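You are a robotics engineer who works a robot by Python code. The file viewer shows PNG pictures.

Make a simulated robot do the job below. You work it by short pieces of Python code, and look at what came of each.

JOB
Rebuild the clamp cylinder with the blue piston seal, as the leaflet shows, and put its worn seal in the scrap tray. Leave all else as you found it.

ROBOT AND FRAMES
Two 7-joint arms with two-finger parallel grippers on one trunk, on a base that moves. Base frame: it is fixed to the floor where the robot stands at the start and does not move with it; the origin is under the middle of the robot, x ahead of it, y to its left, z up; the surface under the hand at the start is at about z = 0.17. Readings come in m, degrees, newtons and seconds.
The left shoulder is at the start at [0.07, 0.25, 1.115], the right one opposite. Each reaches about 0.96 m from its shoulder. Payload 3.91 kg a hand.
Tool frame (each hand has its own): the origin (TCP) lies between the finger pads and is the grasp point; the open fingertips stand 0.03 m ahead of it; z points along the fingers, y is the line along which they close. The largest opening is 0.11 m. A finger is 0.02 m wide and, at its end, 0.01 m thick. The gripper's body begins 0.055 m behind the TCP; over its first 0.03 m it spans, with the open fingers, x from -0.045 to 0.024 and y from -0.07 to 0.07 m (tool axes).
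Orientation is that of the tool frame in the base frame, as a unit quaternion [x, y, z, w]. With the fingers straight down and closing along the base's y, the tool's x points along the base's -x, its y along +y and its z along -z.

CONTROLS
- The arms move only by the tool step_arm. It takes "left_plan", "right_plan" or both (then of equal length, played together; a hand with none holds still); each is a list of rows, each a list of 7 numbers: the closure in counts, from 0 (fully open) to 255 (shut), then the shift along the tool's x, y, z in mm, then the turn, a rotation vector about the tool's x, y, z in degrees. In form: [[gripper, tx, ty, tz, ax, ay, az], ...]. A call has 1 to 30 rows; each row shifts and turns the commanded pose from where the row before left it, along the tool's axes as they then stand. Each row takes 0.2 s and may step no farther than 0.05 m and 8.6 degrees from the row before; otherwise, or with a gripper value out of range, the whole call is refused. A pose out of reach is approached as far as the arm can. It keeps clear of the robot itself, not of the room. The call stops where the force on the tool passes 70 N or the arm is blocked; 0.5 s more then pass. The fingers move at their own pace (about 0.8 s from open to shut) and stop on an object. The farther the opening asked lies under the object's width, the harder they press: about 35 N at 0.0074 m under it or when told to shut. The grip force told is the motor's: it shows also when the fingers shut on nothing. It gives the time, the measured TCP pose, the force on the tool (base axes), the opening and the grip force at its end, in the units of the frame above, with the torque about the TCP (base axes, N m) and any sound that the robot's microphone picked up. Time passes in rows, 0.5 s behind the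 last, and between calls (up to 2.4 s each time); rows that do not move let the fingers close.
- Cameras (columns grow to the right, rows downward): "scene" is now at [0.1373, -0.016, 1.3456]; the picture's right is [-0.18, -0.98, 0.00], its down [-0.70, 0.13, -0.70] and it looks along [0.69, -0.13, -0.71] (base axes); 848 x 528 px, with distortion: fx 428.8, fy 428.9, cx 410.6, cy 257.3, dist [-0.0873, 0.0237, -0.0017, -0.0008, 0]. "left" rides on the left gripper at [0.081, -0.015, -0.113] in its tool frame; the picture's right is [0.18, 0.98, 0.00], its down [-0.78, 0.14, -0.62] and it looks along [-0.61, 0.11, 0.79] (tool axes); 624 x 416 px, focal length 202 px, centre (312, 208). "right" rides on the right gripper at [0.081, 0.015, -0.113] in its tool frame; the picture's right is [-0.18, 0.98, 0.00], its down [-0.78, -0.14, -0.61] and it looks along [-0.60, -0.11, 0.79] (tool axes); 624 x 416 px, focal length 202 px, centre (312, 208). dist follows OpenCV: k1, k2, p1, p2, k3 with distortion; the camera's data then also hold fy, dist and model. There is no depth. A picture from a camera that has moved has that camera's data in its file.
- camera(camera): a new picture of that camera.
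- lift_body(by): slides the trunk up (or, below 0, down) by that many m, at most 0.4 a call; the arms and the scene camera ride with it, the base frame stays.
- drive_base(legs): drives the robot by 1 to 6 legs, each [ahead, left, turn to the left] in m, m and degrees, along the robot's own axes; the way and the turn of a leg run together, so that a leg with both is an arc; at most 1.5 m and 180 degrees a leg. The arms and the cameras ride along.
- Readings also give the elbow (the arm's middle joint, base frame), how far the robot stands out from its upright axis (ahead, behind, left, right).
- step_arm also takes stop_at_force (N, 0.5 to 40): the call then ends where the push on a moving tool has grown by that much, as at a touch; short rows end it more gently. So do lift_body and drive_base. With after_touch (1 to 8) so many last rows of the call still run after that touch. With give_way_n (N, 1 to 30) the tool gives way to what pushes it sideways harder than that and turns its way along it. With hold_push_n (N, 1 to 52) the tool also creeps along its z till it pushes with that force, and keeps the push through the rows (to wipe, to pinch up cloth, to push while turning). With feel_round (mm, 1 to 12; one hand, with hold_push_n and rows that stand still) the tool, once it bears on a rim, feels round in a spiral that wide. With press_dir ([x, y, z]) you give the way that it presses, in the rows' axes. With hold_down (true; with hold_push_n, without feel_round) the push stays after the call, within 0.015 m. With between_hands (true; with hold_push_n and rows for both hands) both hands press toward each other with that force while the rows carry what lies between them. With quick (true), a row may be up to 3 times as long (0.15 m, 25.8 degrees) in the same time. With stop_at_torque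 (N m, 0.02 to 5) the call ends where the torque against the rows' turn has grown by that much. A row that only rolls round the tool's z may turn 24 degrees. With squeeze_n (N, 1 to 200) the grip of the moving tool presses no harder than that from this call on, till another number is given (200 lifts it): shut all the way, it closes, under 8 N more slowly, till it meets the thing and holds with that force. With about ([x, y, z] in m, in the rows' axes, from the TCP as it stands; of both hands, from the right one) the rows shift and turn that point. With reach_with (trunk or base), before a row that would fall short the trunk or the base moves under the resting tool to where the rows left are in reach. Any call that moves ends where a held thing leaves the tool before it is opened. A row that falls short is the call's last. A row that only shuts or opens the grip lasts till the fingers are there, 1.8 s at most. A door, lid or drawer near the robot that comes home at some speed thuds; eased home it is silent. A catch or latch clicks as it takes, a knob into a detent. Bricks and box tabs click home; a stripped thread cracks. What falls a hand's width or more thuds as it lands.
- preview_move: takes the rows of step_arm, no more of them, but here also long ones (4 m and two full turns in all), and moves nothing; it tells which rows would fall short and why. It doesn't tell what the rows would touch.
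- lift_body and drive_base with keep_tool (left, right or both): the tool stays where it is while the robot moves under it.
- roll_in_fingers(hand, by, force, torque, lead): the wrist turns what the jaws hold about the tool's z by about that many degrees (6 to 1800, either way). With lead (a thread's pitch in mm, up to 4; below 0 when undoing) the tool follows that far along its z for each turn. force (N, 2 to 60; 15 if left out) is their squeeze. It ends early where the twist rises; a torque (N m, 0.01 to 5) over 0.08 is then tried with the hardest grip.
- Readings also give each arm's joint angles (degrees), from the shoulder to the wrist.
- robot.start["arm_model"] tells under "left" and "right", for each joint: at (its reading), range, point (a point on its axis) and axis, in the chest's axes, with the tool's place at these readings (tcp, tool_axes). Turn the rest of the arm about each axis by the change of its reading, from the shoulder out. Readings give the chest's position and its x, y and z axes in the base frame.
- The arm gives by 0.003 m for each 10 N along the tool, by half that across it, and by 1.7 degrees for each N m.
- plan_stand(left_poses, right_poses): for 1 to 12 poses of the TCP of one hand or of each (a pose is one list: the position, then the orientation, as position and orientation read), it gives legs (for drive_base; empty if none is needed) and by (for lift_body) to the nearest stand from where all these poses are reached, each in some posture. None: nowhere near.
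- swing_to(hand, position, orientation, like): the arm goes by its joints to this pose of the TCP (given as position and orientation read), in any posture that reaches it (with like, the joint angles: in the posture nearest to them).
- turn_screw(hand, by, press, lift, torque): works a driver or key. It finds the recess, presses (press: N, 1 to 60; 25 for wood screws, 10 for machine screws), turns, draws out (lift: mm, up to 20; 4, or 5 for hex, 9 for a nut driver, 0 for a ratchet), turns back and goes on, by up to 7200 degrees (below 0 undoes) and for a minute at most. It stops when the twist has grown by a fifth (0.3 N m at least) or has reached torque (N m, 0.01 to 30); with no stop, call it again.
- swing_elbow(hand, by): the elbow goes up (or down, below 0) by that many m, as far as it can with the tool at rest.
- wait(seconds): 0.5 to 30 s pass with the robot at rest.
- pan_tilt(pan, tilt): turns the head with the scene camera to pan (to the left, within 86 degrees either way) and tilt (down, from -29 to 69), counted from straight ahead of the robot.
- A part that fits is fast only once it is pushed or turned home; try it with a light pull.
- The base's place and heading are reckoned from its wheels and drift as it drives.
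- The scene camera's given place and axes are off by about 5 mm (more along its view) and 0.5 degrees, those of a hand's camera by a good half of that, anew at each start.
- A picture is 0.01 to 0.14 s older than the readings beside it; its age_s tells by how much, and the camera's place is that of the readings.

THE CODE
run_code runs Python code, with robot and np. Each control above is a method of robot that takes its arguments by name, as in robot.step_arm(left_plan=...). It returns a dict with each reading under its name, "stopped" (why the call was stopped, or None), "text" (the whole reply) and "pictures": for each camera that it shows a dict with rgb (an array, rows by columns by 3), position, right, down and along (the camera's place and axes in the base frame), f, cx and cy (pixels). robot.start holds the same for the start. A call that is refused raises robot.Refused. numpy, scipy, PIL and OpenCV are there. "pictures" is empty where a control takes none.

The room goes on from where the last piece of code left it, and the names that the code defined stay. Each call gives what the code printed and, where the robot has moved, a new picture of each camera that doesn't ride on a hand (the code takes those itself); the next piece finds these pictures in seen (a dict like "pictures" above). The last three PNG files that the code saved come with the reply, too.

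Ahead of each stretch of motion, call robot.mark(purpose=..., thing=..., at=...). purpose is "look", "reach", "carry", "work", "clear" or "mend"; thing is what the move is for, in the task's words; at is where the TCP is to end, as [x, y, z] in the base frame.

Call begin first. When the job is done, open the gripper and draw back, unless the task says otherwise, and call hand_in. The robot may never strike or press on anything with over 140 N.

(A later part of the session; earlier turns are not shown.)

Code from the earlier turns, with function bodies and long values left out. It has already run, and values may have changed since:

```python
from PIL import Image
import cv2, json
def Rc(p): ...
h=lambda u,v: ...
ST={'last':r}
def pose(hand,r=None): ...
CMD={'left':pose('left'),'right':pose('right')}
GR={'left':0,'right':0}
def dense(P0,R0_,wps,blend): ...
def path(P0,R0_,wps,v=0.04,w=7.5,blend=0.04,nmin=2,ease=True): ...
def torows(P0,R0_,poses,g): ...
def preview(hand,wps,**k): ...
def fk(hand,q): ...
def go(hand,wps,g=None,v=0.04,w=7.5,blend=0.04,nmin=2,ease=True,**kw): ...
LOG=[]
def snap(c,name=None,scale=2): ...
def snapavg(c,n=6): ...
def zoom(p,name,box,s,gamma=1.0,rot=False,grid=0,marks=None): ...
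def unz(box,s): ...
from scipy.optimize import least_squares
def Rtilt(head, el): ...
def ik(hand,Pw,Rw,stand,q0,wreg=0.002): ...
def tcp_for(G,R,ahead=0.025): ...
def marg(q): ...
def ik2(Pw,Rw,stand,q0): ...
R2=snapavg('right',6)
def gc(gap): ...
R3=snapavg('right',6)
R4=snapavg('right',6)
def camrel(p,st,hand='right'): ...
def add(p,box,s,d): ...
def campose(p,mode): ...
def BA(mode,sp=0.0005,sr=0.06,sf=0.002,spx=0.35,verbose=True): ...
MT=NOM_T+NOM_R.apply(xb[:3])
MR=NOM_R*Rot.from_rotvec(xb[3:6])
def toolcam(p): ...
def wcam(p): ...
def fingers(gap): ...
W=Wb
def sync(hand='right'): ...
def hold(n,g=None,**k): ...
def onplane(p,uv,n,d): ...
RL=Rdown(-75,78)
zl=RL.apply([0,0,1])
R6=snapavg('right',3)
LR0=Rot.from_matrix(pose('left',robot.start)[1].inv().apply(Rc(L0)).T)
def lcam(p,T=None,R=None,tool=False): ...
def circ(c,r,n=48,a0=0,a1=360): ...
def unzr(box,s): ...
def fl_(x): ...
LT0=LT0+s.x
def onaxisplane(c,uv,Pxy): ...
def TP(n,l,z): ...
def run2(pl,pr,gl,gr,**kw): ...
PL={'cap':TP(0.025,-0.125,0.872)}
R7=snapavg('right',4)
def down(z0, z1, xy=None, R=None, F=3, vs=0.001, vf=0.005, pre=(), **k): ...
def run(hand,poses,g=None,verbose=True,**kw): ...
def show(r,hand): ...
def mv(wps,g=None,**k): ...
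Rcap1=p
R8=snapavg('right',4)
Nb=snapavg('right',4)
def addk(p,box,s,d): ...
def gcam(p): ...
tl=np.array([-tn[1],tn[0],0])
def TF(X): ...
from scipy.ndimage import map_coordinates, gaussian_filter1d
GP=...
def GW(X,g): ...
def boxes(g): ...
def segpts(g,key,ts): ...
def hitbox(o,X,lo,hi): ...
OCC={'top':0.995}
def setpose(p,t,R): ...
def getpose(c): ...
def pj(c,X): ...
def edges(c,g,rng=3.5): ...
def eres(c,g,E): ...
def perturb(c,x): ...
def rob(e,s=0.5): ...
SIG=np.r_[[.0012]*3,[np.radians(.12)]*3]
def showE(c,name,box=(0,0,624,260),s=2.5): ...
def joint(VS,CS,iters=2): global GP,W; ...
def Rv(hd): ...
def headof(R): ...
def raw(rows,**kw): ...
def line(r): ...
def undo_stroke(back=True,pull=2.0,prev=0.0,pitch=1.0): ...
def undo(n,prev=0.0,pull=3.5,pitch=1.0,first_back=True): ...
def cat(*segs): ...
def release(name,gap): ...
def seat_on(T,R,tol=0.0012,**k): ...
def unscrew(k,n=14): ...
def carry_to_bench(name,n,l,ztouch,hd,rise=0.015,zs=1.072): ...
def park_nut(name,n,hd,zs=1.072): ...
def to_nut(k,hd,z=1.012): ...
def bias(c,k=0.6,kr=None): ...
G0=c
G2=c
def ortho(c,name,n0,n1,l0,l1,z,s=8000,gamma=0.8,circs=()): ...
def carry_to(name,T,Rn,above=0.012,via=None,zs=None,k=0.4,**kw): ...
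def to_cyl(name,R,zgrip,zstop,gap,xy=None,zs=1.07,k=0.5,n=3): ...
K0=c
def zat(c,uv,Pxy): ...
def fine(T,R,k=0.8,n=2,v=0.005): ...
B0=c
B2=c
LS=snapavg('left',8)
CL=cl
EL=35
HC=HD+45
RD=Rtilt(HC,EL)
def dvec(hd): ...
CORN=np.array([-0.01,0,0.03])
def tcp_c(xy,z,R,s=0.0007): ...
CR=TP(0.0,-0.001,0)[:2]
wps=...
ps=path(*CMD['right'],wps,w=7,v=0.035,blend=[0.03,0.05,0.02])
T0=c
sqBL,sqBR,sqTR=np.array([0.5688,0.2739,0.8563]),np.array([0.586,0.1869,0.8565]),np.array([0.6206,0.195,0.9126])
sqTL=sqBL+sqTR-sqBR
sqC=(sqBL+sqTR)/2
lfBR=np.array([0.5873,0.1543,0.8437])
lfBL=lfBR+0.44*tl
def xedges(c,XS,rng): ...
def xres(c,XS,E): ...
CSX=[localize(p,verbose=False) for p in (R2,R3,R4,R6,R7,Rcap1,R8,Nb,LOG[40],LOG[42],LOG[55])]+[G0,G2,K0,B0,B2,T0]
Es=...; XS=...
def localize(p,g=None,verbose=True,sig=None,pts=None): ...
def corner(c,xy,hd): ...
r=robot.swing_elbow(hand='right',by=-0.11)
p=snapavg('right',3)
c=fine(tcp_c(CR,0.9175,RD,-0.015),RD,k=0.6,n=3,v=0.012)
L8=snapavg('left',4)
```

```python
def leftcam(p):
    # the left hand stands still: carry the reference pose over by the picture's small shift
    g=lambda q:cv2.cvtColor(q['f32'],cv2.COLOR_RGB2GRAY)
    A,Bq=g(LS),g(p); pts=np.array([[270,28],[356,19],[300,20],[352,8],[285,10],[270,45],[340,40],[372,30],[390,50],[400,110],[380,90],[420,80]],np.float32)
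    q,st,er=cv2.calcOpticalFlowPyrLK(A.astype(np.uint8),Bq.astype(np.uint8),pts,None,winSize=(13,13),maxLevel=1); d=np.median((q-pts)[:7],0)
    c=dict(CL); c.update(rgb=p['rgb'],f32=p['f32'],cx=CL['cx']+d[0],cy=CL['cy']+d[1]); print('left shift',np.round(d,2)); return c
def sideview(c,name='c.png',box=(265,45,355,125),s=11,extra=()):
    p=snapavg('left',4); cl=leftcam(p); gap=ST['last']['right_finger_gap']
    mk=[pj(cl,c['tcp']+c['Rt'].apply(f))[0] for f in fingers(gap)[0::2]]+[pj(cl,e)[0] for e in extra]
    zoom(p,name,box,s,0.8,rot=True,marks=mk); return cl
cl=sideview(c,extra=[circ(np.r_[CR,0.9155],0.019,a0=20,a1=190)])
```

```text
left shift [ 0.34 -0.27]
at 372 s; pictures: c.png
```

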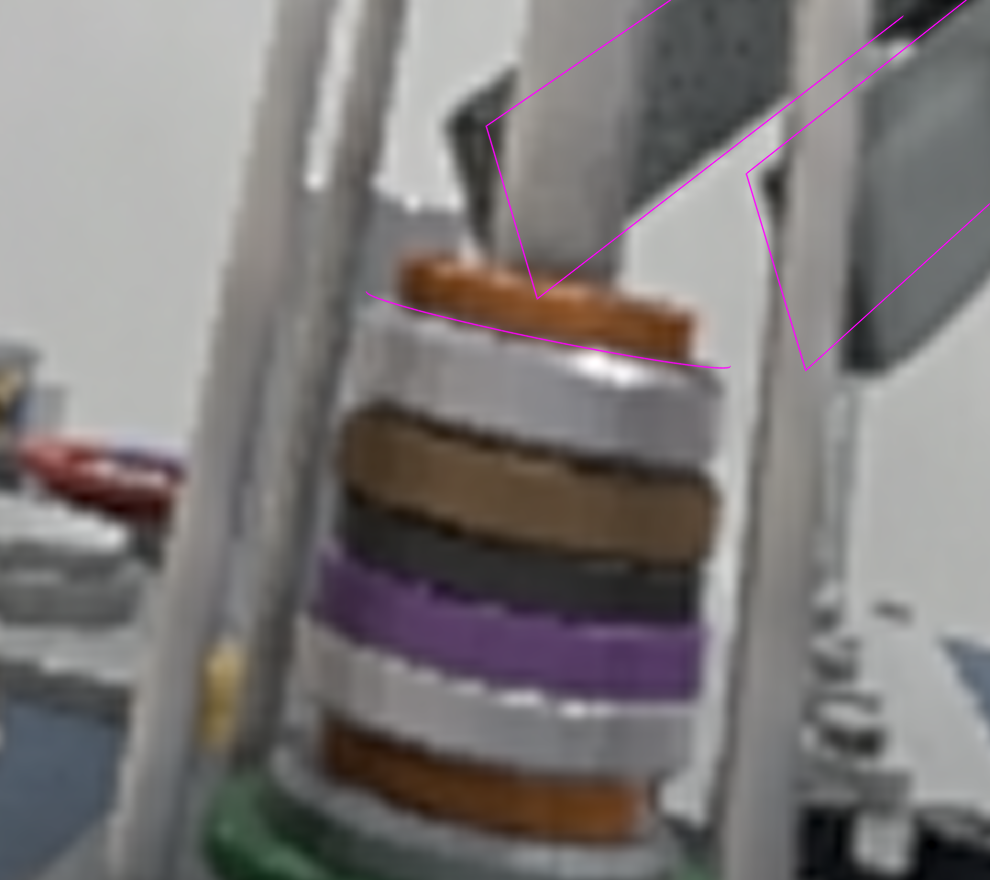

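```python
r=mv([(tcp_c(CR,0.9168,RD),RD)],v=0.004,stop_at_force=4,verbose=False); print(line(r))
p=snapavg('right',3); c=localize(p); print(bias(c,0.7),corner(c,CR,HC))
cl=sideview(c,extra=[circ(np.r_[CR,0.9155],0.019,a0=20,a1=190)])
zoom(c,'b.png',(250,110,380,230),6,0.7,marks=[pj(c,circ(np.r_[CR,0.921],0.0155))[0]]);
```

```text
z 0.9418 hd 57 F [0.6, 0.3, 0.0] Tz 0.0 gap 0.0413  []
loc 106 n 116 mad 0.12 tcp [0.4791 0.2396 0.9412] true-read [-0.7  0.4 -0.6] sd [0.4 0.4 0.4]
[ 0.19  1.18 -0.97  0.06  0.35 -0.02] corner s 1.7 left 0.6 z 915.8
left shift [ 0.28 -0.52]
at 373 s; pictures: scene, c.png, b.png
```

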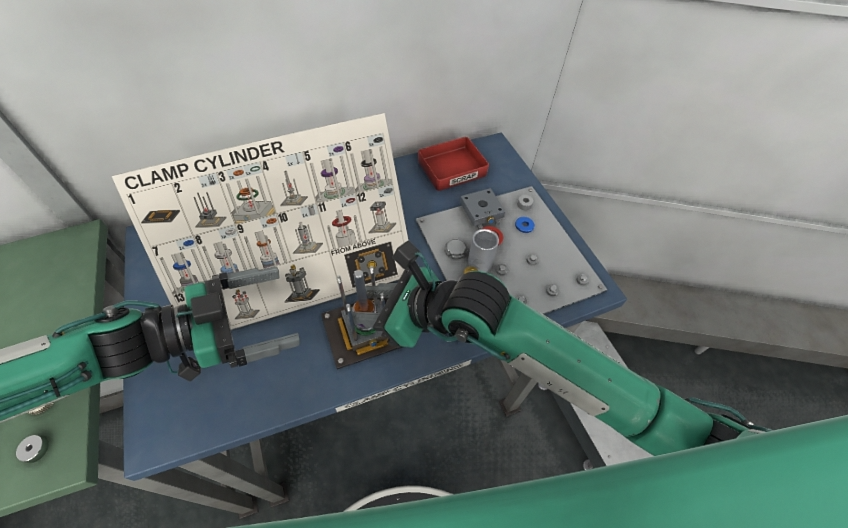

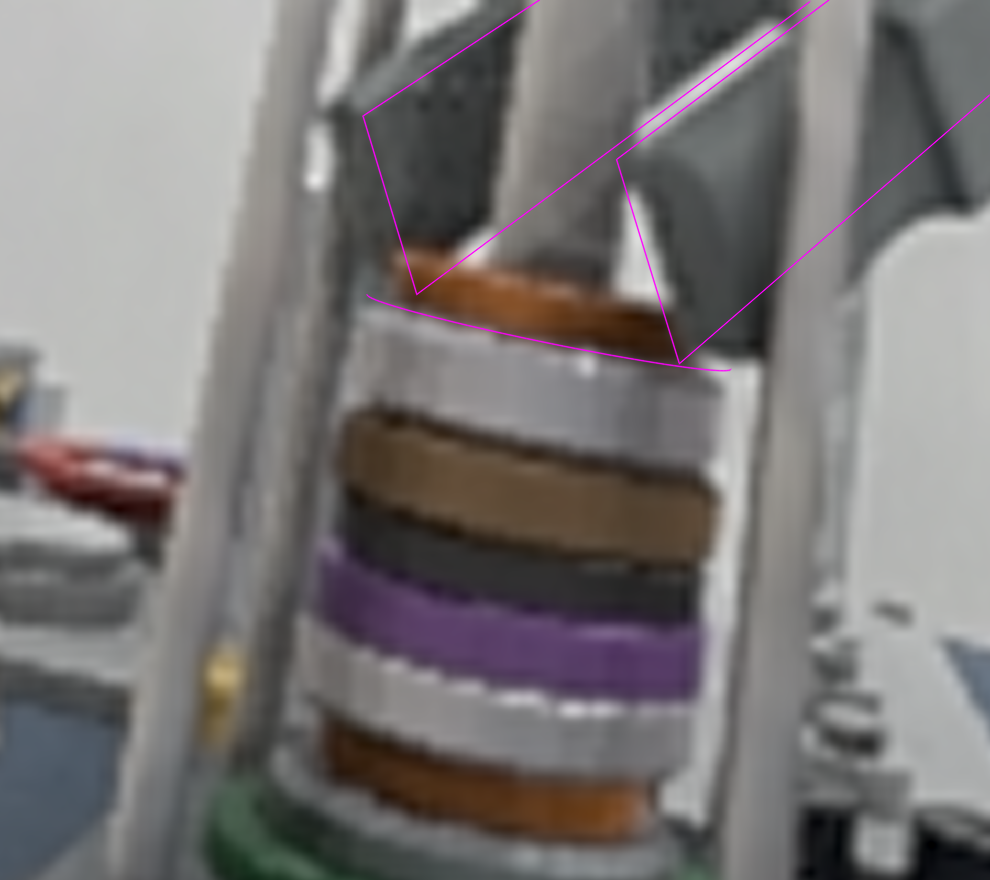

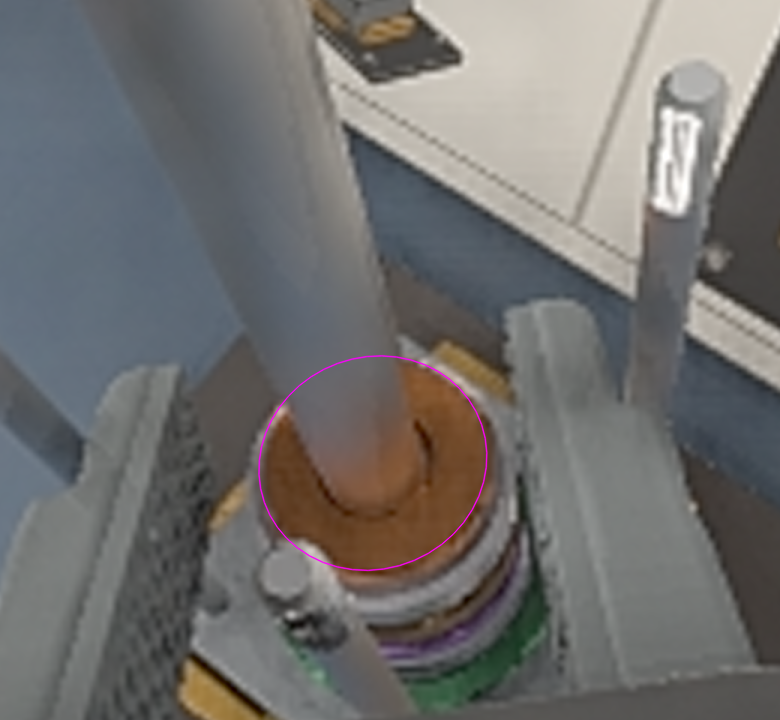

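```python
dl=np.array([-np.sin(np.radians(HC)),np.cos(np.radians(HC)),0])
CRb=CR-0.0005*dl[:2]
T=tcp_c(CRb,0.9165,RD)
r=run('right',[(T,RD),(T,RD)],[gc(0.038),255],squeeze_n=12)
p=snapavg('right',3); c=localize(p); U1=c; print(bias(c,0.5),corner(c,CRb,HC))
robot.mark(purpose="carry",thing="orange bumper",at=tcp_c(CRb,1.035,RD).tolist())
r=mv([(tcp_c(CRb,0.932,RD),RD)],v=0.004,stop_at_force=4)
p=snapavg('right',3); c=localize(p); print(bias(c,0.5),corner(c,CRb,HC))
zoom(c,'b.png',(250,110,380,230),6,0.7)
L8=snapavg('left',3); zoom(L8,'c.png',(265,55,355,135),9,0.8,rot=True);
```

```text
t 374.6 stopped False | pos [0.479  0.2376 0.9428] head 57.2 el 35.1 | F [-0.8, -0.4, 0.4] T [-0.04, 0.01, -0.03] gap 0.0297 grip 10.2 | J [  12   26  -46  118 -148   51   -5] chest z 1.3249
   meas-cmd mm [-0.4 -0.5  0.9] deg [-0.31 -0.23  0.06]
loc 108 n 117 mad 0.11 tcp [0.4791 0.2382 0.9424] true-read [ 0.1  0.6 -0.4] sd [0.4 0.4 0.4]
[-0.26  0.04  0.49 -0.21 -0.09  0.02] corner s 0.5 left 0.2 z 916.9
t 376.0 stopped False | pos [0.4801 0.2382 0.9575] head 57.2 el 35.1 | F [-0.5, -0.3, 0.2] T [0.0, -0.01, 0.0] gap 0.0297 grip 9.9 | J [  13   26  -45  120 -148   53   -4] chest z 1.3249
   meas-cmd mm [0.7 0.1 0.1] deg [-0.31 -0.23  0.06]
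loc 109 n 121 mad 0.09 tcp [0.4791 0.2385 0.957 ] true-read [-1.   0.3 -0.5] sd [0.4 0.5 0.5]
[-0.27  0.41 -0.42 -0.26 -0.11  0.05] corner s 0.8 left 0.4 z 931.5
at 376 s; pictures: scene, b.png, c.png
```

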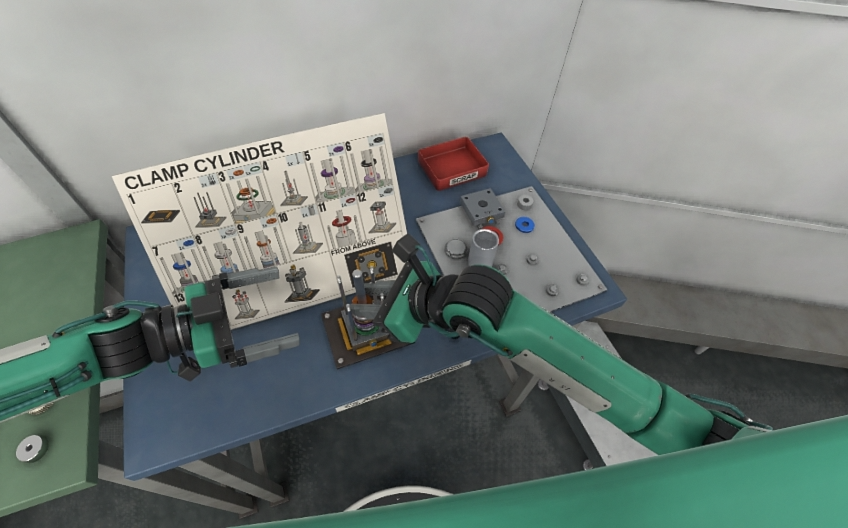

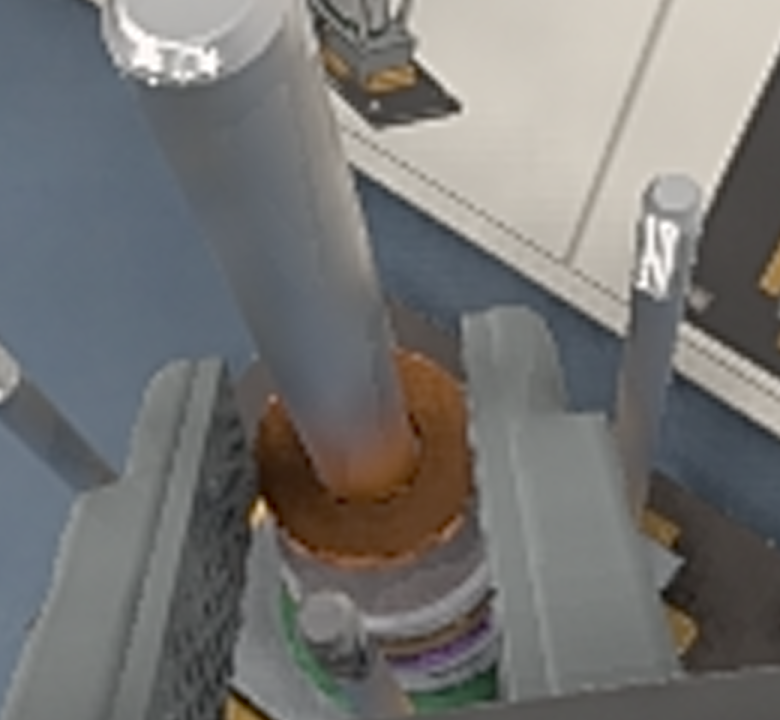

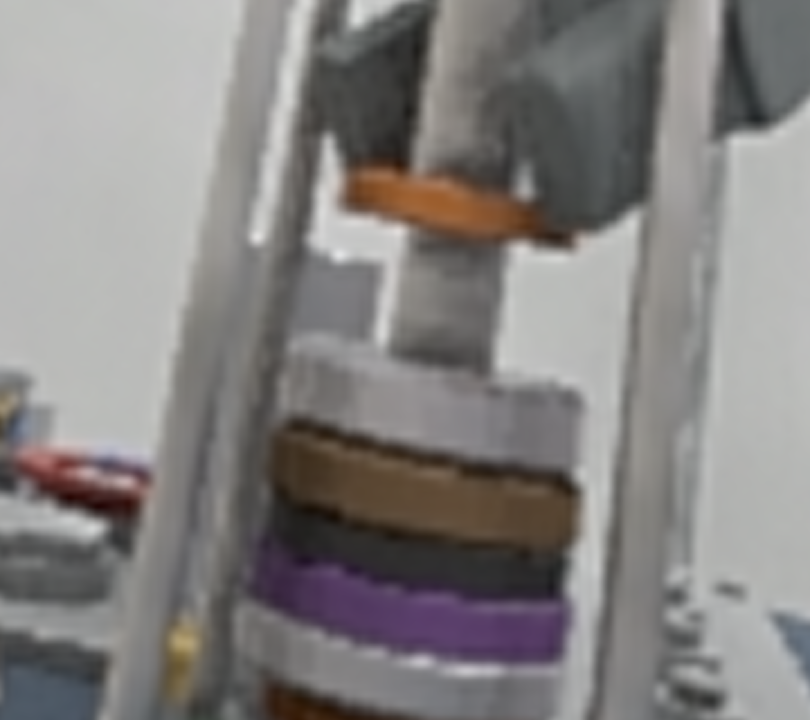

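```python
def rodtop(c,name=None,z=1.019,r0=0.0052):
    return ortho(c,name,-0.015,0.015,-0.015,0.015,z,s=16000,circs=[(*TF(np.r_[CR,0])[:2],r0)])
o1=rodtop(c)
r=mv([(tcp_c(CRb,1.036,RD),RD)],v=0.005,stop_at_force=3.5)
p=snapavg('right',3); c=localize(p); U2=c; print(bias(c,0.5),corner(c,CRb,HC))
zoom(c,'b.png',(250,130,380,230),6,0.7); Image.fromarray(np.hstack([o1,rodtop(c)])).save('a.png')
L8=snapavg('left',3); zoom(L8,'c.png',(255,130,345,210),8,0.8,rot=True);
```

```text
t 381.1 stopped False | pos [0.4801 0.238  1.0617] head 57.2 el 35.1 | F [0.2, 0.8, -1.0] T [-0.05, -0.01, 0.02] gap 0.0297 grip 9.5 | J [  21   24  -42  129 -145   68    3] chest z 1.3249
   meas-cmd mm [ 0.7 -0.1  0.3] deg [-0.31 -0.23  0.06]
loc 111 n 73 mad 0.04 tcp [0.478  0.2388 1.0609] true-read [-2.1  0.8 -0.8] sd [0.7 0.7 1. ]
[-1.36  0.67 -0.48 -0.26 -0.08  0.05] corner s 0.4 left 1.4 z 1035.5
at 381 s; pictures: scene, b.png, a.png, c.png
```

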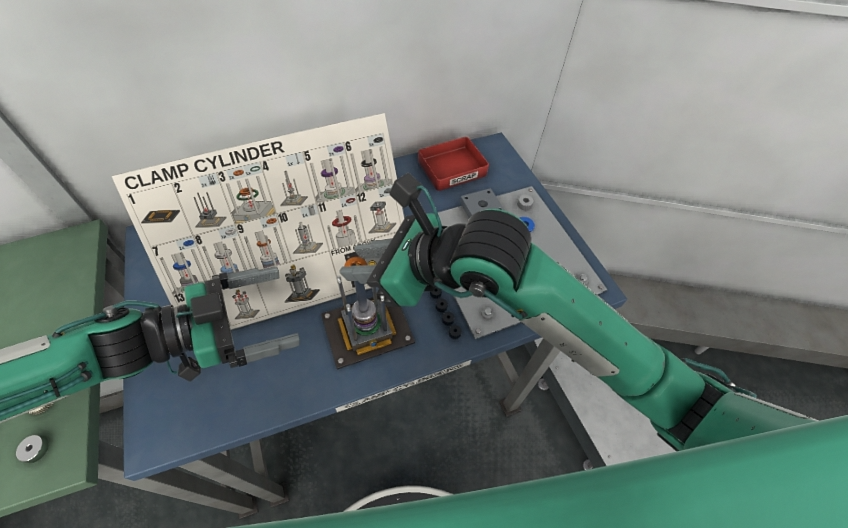

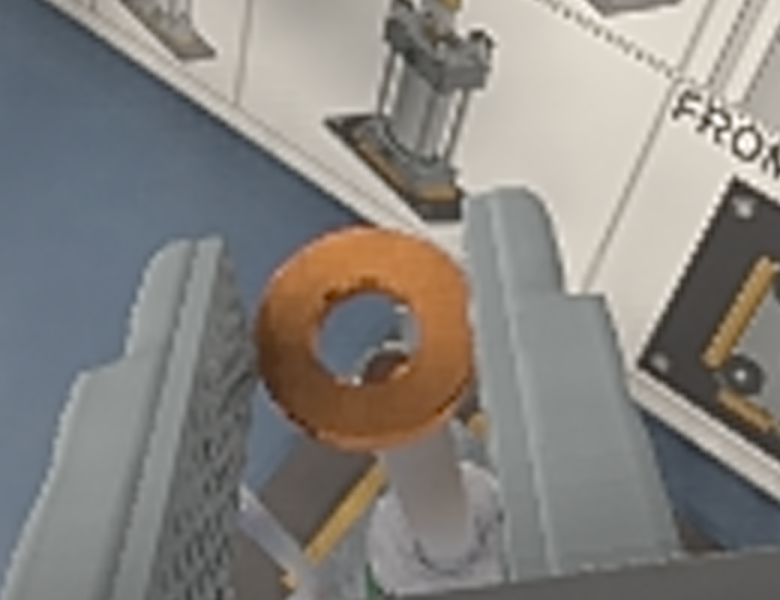

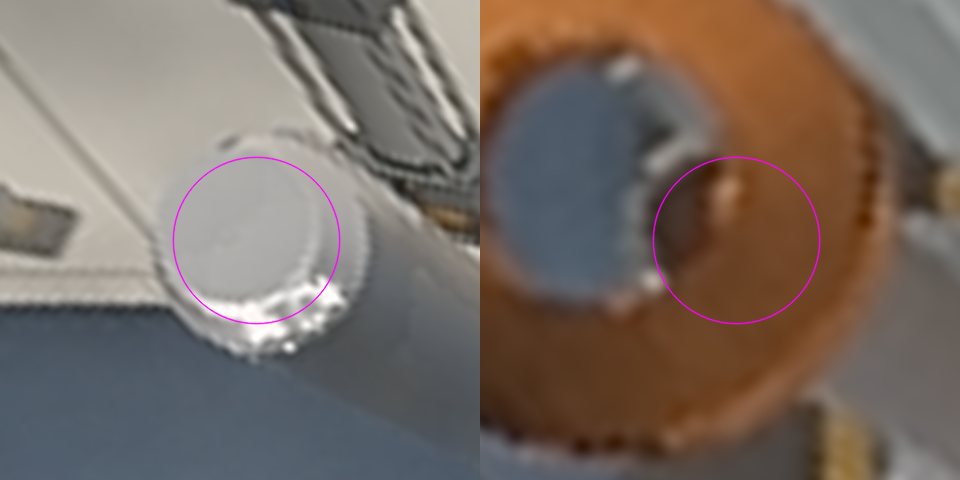

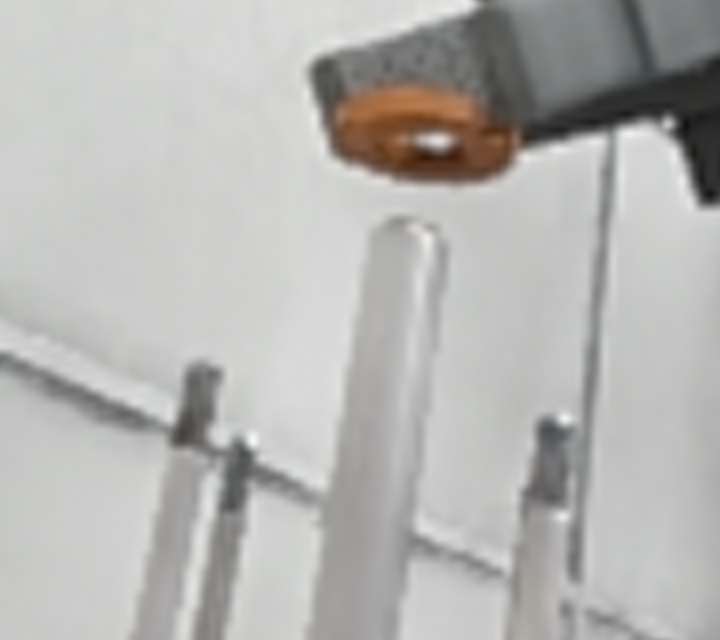

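```python
HP=35; RP=Rtilt(HP,EL)
def ring_to_peg(name,peg,zc,s):
    T=tcp_c(W[peg],zc,RP,s); robot.mark(purpose="carry",thing=name,at=T.tolist()); PL[name]=T
    P0=CMD['right'][0]
    r=mv([(P0+np.array([0.004,-0.10,0.004]),Rtilt(50,EL)),(T+[0,0,0.09],RP),(T+[0,0,0.02],RP)],v=0.035,blend=[0.06,0.04],verbose=False)
    p=snapavg('right',3); c=localize(p); print(bias(c,0.35),corner(c,W[peg],HP))
    c=fine(T+[0,0,0.008],RP,k=0.8); print(corner(c,W[peg],HP)); return c,T
c,T=ring_to_peg('orange bumper','p2',0.8544,0.0005)
zoom(c,'b.png',(250,130,380,230),7,0.7,marks=[pj(c,circ(np.r_[W['p2'][:2],0.8565],0.0058))[0],pj(c,circ(np.r_[W['p2'][:2],0.853],0.0115))[0]]);
```

```text
loc 113 n 358 mad 0.19 tcp [ 0.4829 -0.0399  0.8968] true-read [-0.8 -0.9  0.2] sd [0.3 0.3 0.2]
[-1.32 -0.99 -2.96  0.7   0.21 -0.24] corner s -1.0 left 0.2 z 871.5
true-target mm/deg [ 0.54 -0.81 -1.04  0.11  0.31 -0.2 ]
corner s 0.4 left -0.9 z 861.3
at 385 s; pictures: scene, b.png
```

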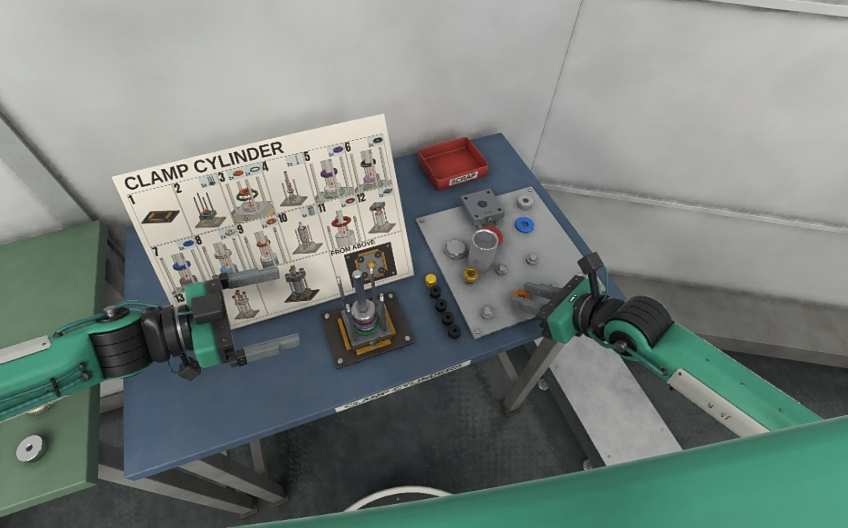

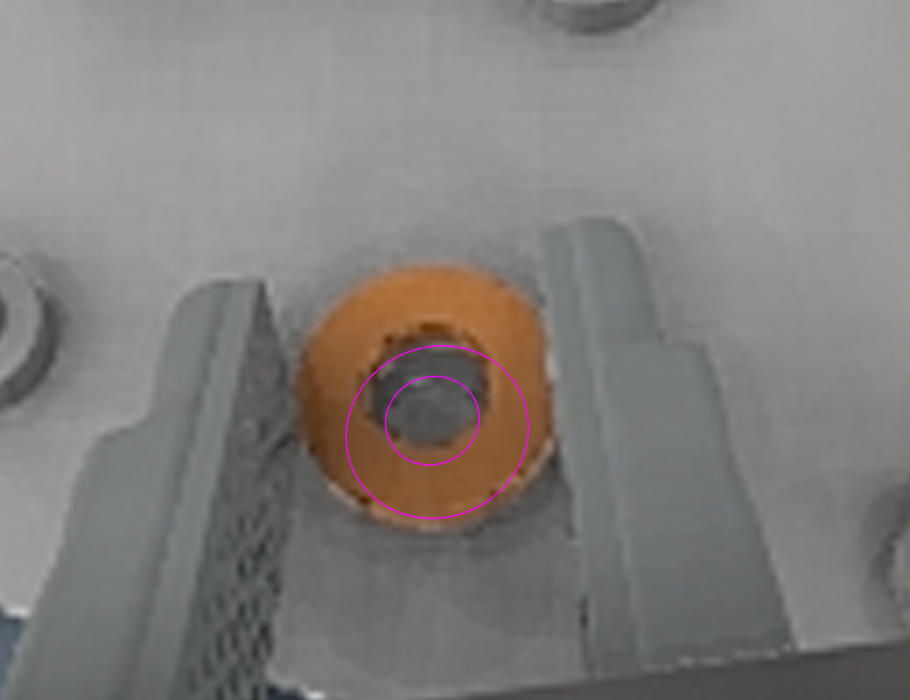

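```python
r=down(T[2]+0.005,T[2]-0.003,T,RP,F=2.5,vs=0.0008)
p=snapavg('right',3); c=localize(p); print(corner(c,W['p2'],HP)); zoom(c,'b.png',(250,130,380,230),5,0.7);
```

```text
t 388.1 stopped True | pos [ 0.4837 -0.038   0.8802] head 34.7 el 34.9 | F [-0.1, 0.8, 0.0] T [-0.01, 0.03, -0.02] gap 0.0297 grip 9.7 | J [ -13   48  -20  115 -137   27   -7] chest z 1.3251
   >> stopped in row 11 (right hand): the force on the tool changed by as much as was asked; the commanded pose now lies on the row's line, as far along as the tool got
   meas-cmd mm [-0.6  0.9  0. ] deg [-0.29 -0.26 -0.29]
loc 115 n 316 mad 0.20 tcp [ 0.4841 -0.0395  0.8801] true-read [ 0.4 -1.5 -0.1] sd [0.2 0.3 0.2]
corner s 0.1 left -0.5 z 854.7
at 388 s; pictures: scene, b.png
```

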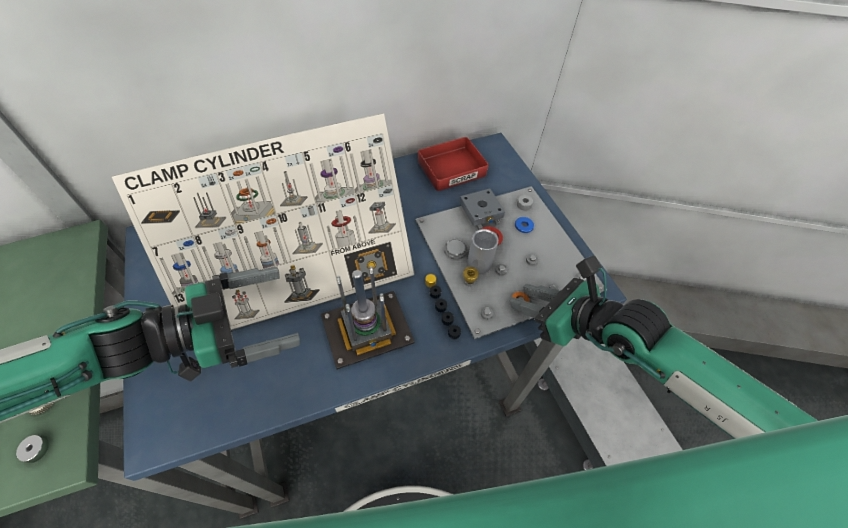

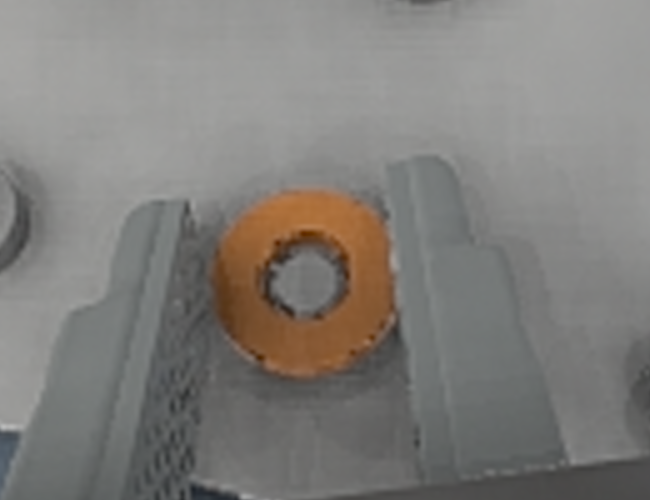

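```python
bias(c,0.5)
c=release('orange bumper',0.0435); U3=c
def to_stack(name,zc,xy,gap=0.0435,up=0.05):
    robot.mark(purpose="reach",thing=name,at=tcp_c(xy,zc,RD).tolist()); P0,R0_=CMD['right']
    r=mv([(P0+[0,0,up],R0_),(tcp_c(xy,zc+0.02,RD,-0.11),RD),(tcp_c(xy,zc,RD,-0.055),RD)],v=0.035,blend=[0.04,0.04],g=gc(gap),verbose=False)
    p=snapavg('right',2); c=localize(p); print(bias(c,0.4),corner(c,xy,HC))
    c=fine(tcp_c(xy,zc,RD,-0.019),RD,k=0.7,n=3,v=0.012); print(corner(c,xy,HC)); return c
c=to_stack('grey washer',0.9088,CR)
o=ortho(c,None,-0.025,0.025,-0.025,0.025,0.9153,s=14000,circs=[(*TF(np.r_[CR,0])[:2],0.019),(*TF(np.r_[CR,0])[:2],0.008)]); Image.fromarray(o).save('a.png')
print(ST['last']['right_joint angles'])
```

```text
loc 116 n 314 mad 0.20 tcp [ 0.4841 -0.0394  0.8803] true-read [ 0.4 -1.6 -0.1] sd [0.2 0.3 0.2]
loc 117 n 167 mad 0.09 tcp [0.446  0.1946 0.932 ] true-read [-1.7 -0.2 -0.4] sd [0.4 0.5 0.3]
[-2.75  2.98 -2.24 -0.27 -0.07  0.11] corner s -54.1 left 3.9 z 906.5
true-target mm/deg [-0.01  0.03  1.2  -0.25 -0.09  0.11]
corner s -19.1 left -0.0 z 910.0
[6.7, 25.8, -40.5, 119.2, -146.3, 51.3, -11.0]
at 393 s; pictures: scene, a.png
```

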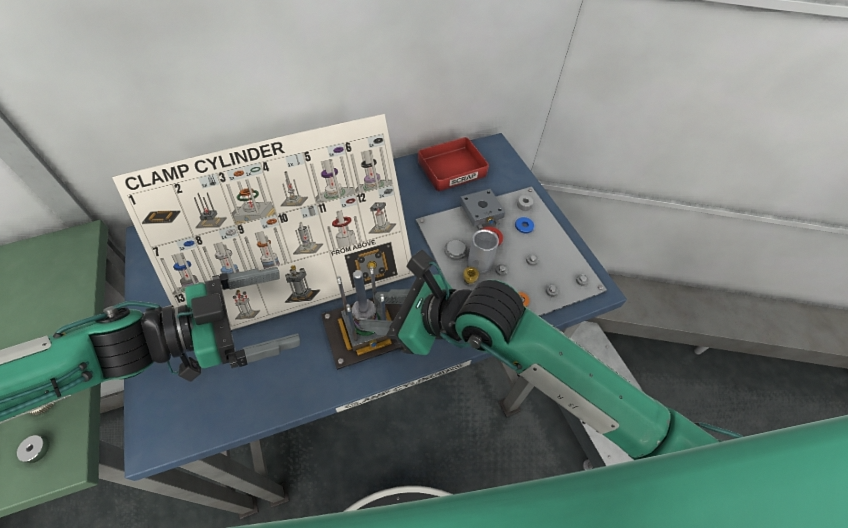

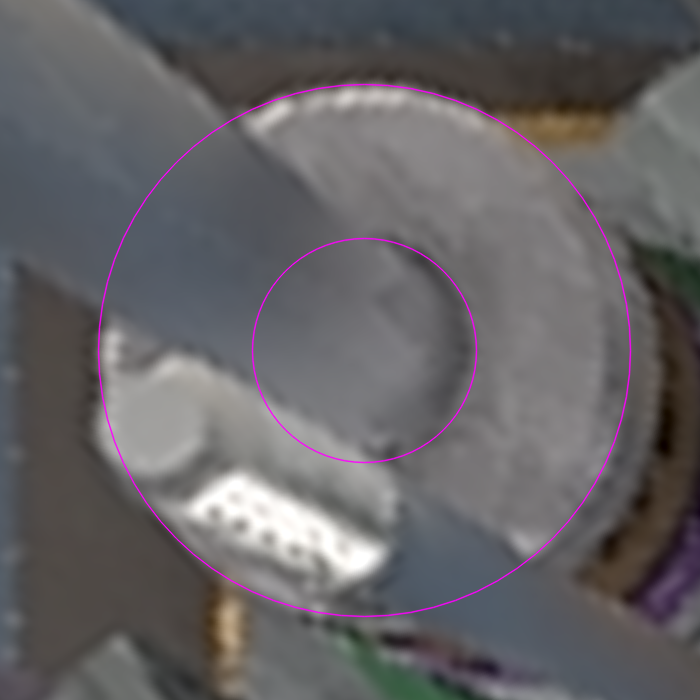

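```python
r=mv([(tcp_c(CR,0.9088,RD),RD)],v=0.004,stop_at_force=4,verbose=False); print(line(r))
p=snapavg('right',3); c=localize(p); print(bias(c,0.7),corner(c,CR,HC))
cl=sideview(c,box=(265,45,355,115),extra=[circ(np.r_[CR,0.907],0.019,a0=20,a1=190)])
```

```text
z 0.9341 hd 57 F [0.0, 0.1, 0.5] Tz 0.01 gap 0.0436  []
loc 119 n 110 mad 0.09 tcp [0.4796 0.239  0.9338] true-read [-0.8  0.3 -0.3] sd [0.4 0.4 0.4]
[ 0.65  0.63 -0.43  0.13 -0.07  0.14] corner s 1.7 left -0.2 z 908.4
left shift [ 0.31 -0.56]
at 394 s; pictures: scene, c.png
```

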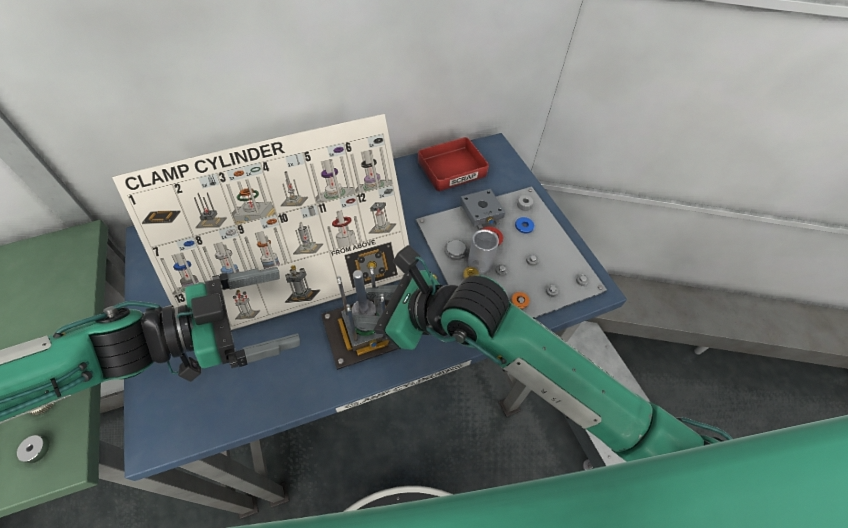

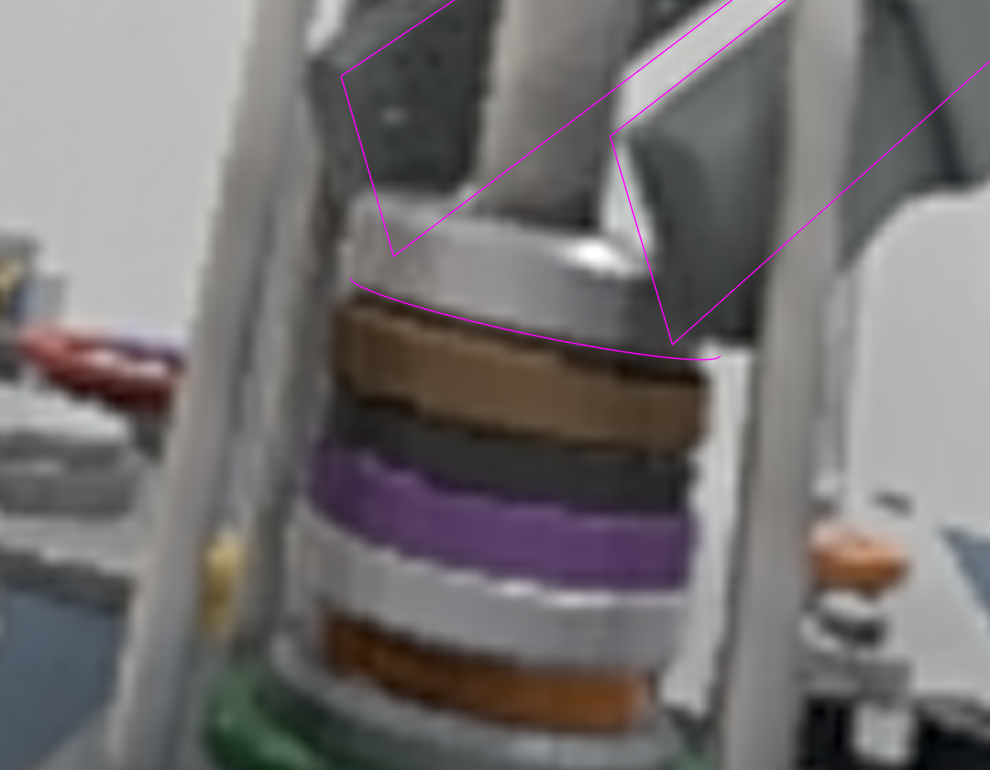

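```python
r=hold(1,g=255,squeeze_n=15)
p=snapavg('right',3); c=localize(p); V1=c; print(bias(c,0.5),corner(c,CR,HC))
robot.mark(purpose="carry",thing="grey washer",at=tcp_c(CR,1.036,RD).tolist())
r=mv([(tcp_c(CR,0.922,RD,0.0015),RD)],v=0.004,stop_at_force=4)
p=snapavg('right',3); c=localize(p); print(bias(c,0.5),corner(c,CR,HC))
L8=snapavg('left',3); zoom(L8,'c.png',(265,45,355,125),9,0.8,rot=True);
```

```text
t 395.2 stopped False | pos [0.4803 0.2386 0.9342] head 57.2 el 35.0 | F [0.7, -0.1, -0.9] T [0.03, -0.04, 0.01] gap 0.0367 grip 12.3 | J [   8   23  -41  117 -147   52  -11] chest z 1.3255
   meas-cmd mm [ 0.9 -0.2  0.3] deg [-0.09 -0.    0.01]
loc 121 n 110 mad 0.08 tcp [0.4794 0.239  0.9339] true-read [-0.9  0.4 -0.3] sd [0.4 0.4 0.4]
[-0.01  0.13  0.01 -0.05  0.1   0.02] corner s 1.4 left 0.0 z 908.5
t 396.7 stopped False | pos [0.4801 0.2393 0.9478] head 57.2 el 35.1 | F [-0.8, -0.5, -2.5] T [-0.06, 0.01, 0.02] gap 0.0364 grip 13.3 | J [   9   23  -41  118 -147   54  -10] chest z 1.3248
   meas-cmd mm [0.7 0.2 0.4] deg [-0.05  0.03  0.13]
loc 122 n 116 mad 0.09 tcp [0.4793 0.239  0.9471] true-read [-0.8 -0.3 -0.7] sd [0.4 0.5 0.4]
[-0.14 -0.05 -0.29 -0.03  0.14  0.14] corner s 1.3 left 0.2 z 921.7
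at 397 s; pictures: scene, c.png
```

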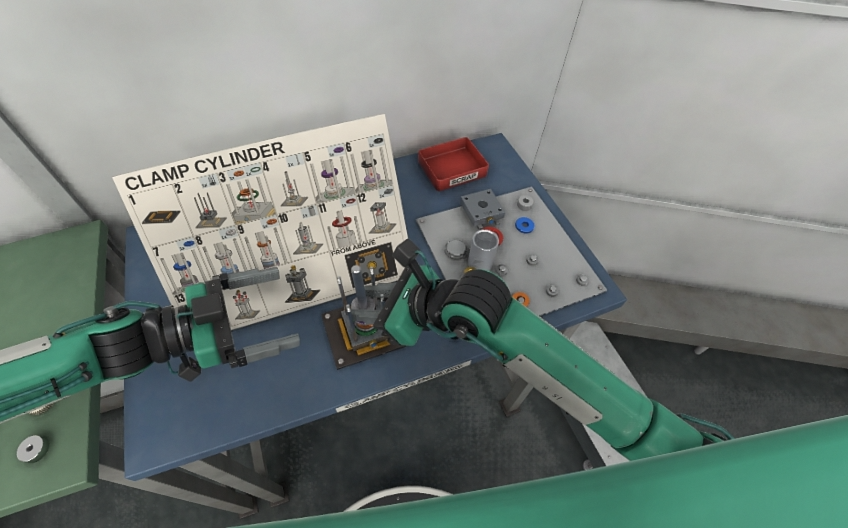

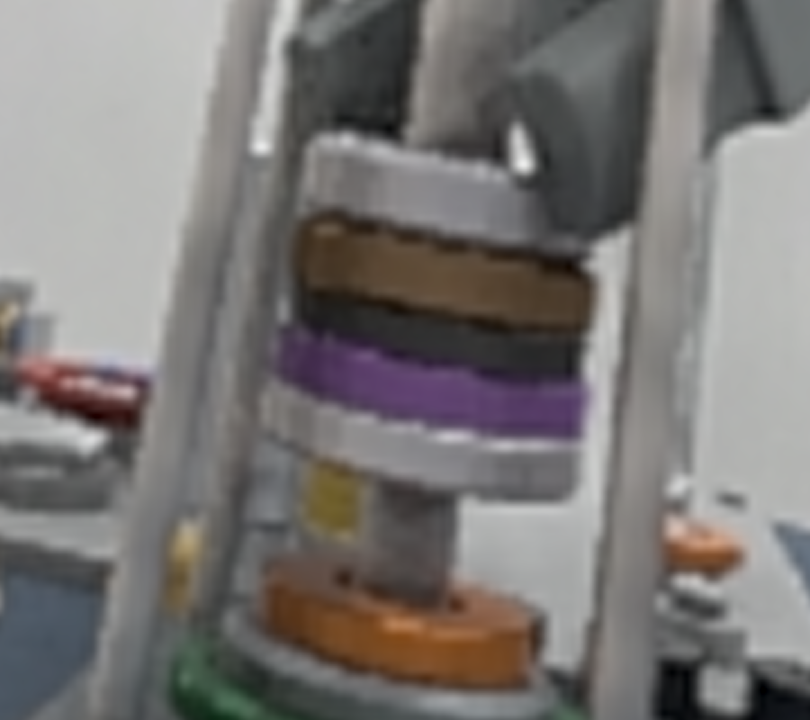

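```python
robot.mark(purpose="mend",thing="piston",at=V1['tcp'].tolist())
Tw=tcp_c(CR,0.9085,RD,0.0014)
r=down(Tw[2]+0.004,Tw[2]-0.002,Tw,RD,F=4,vf=0.003)
p=snapavg('right',3); c=localize(p); print(bias(c,0.5),corner(c,CR,HC)); rodtop(c,'a.png')
L8=snapavg('left',3); zoom(L8,'c.png',(265,25,355,115),8,0.8,rot=True)
LG3=np.array([0.4858,0.2713,1.008])
print(CMD['left'][0],pose('left')[0])
preview('left',[(LG3-0.075*zl,RL),(LG3-0.03*zl,RL),(LG3,RL)],v=0.02,blend=0.02)
```

```text
t 399.5 stopped True | pos [0.4796 0.2384 0.9352] head 56.9 el 34.8 | F [0.5, -0.3, 0.1] T [-0.01, -0.01, -0.01] gap 0.0364 grip 13.8 | J [   8   23  -41  117 -147   52  -11] chest z 1.3248
   >> stopped in row 11 (right hand): the force on the tool changed by as much as was asked; the commanded pose now lies on the row's line, as far along as the tool got
   meas-cmd mm [ 0.3 -0.6  0. ] deg [ 0.1  -0.23 -0.17]
loc 124 n 113 mad 0.09 tcp [0.4788 0.2389 0.9339] true-read [-0.8  0.5 -1.3] sd [0.4 0.4 0.4]
[-0.5  -0.06 -1.3   0.17 -0.09 -0.13] corner s 1.2 left 0.3 z 908.6
[0.4673 0.3882 0.9885] [0.4675 0.3882 0.9881]
9 rows
every row is in reach
at 400 s; pictures: scene, a.png, c.png
```

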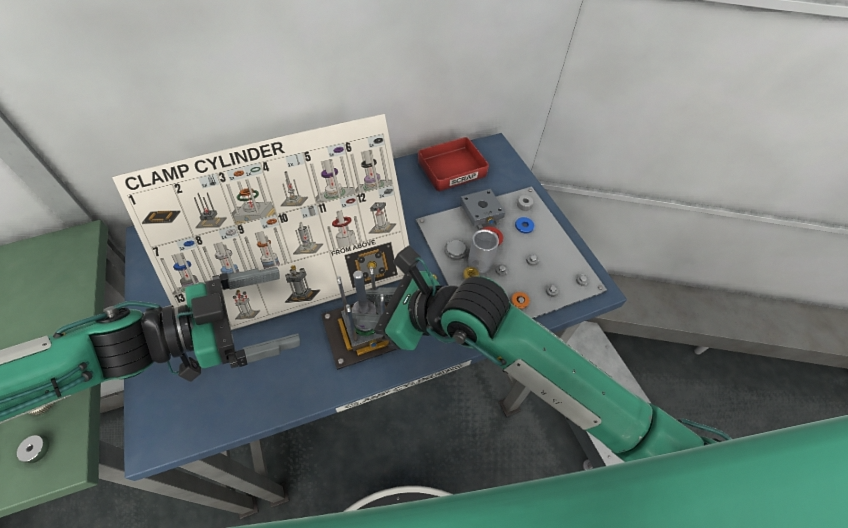

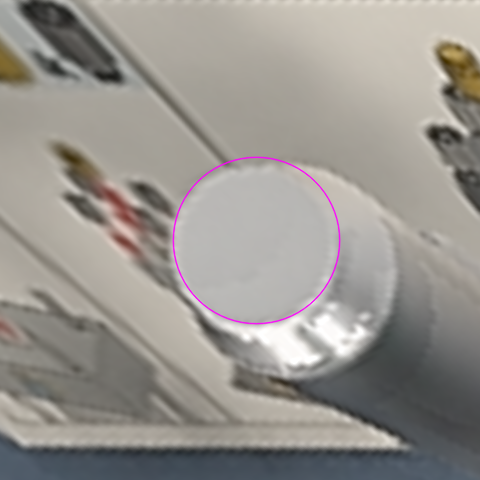

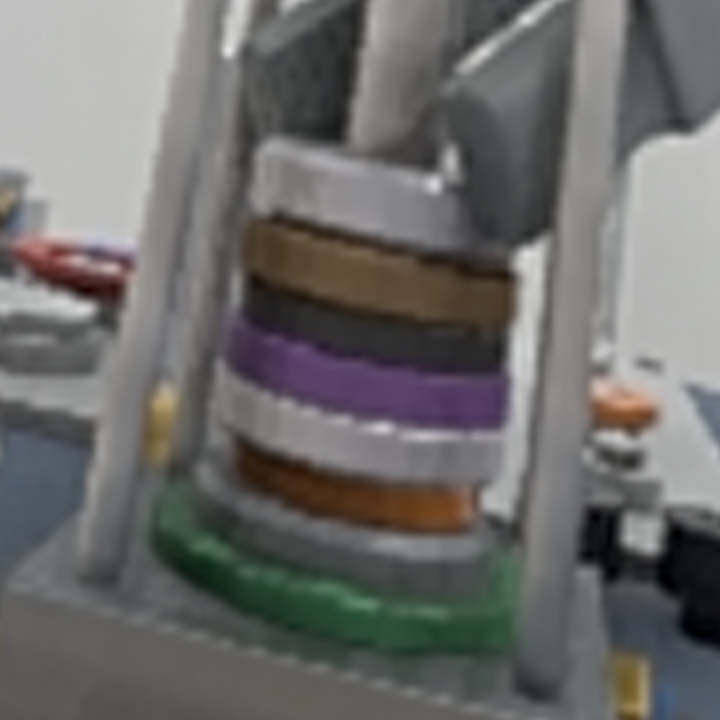

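```python
LG3=np.array([0.4852,0.2710,1.008])
robot.mark(purpose="reach",thing="piston rod",at=LG3.tolist())
r=go('left',[(LG3-0.075*zl,RL),(LG3-0.03*zl,RL),(LG3,RL)],v=0.018,blend=0.02,g=gc(0.03))
L8=snapavg('left',3); zoom(L8,'c.png',(255,130,385,260),6,0.8,rot=True)
p=snapavg('right',3); zoom(p,'b.png',(180,20,400,220),4,0.8);
```

```text
t 402.0 stopped False | pos [0.4864 0.2724 1.0056] head 105.1 el 167.9 | F [0.4, -0.4, 0.0] T [0.04, 0.0, 0.02] gap 0.0758 grip 0.1 | J [ 52  49 -90 114  -7   6  60] chest z 1.3248
   meas-cmd mm [ 1.2  1.4 -2.4] deg [ 0.11 -0.01  0.08]
at 403 s; pictures: scene, c.png, b.png
```

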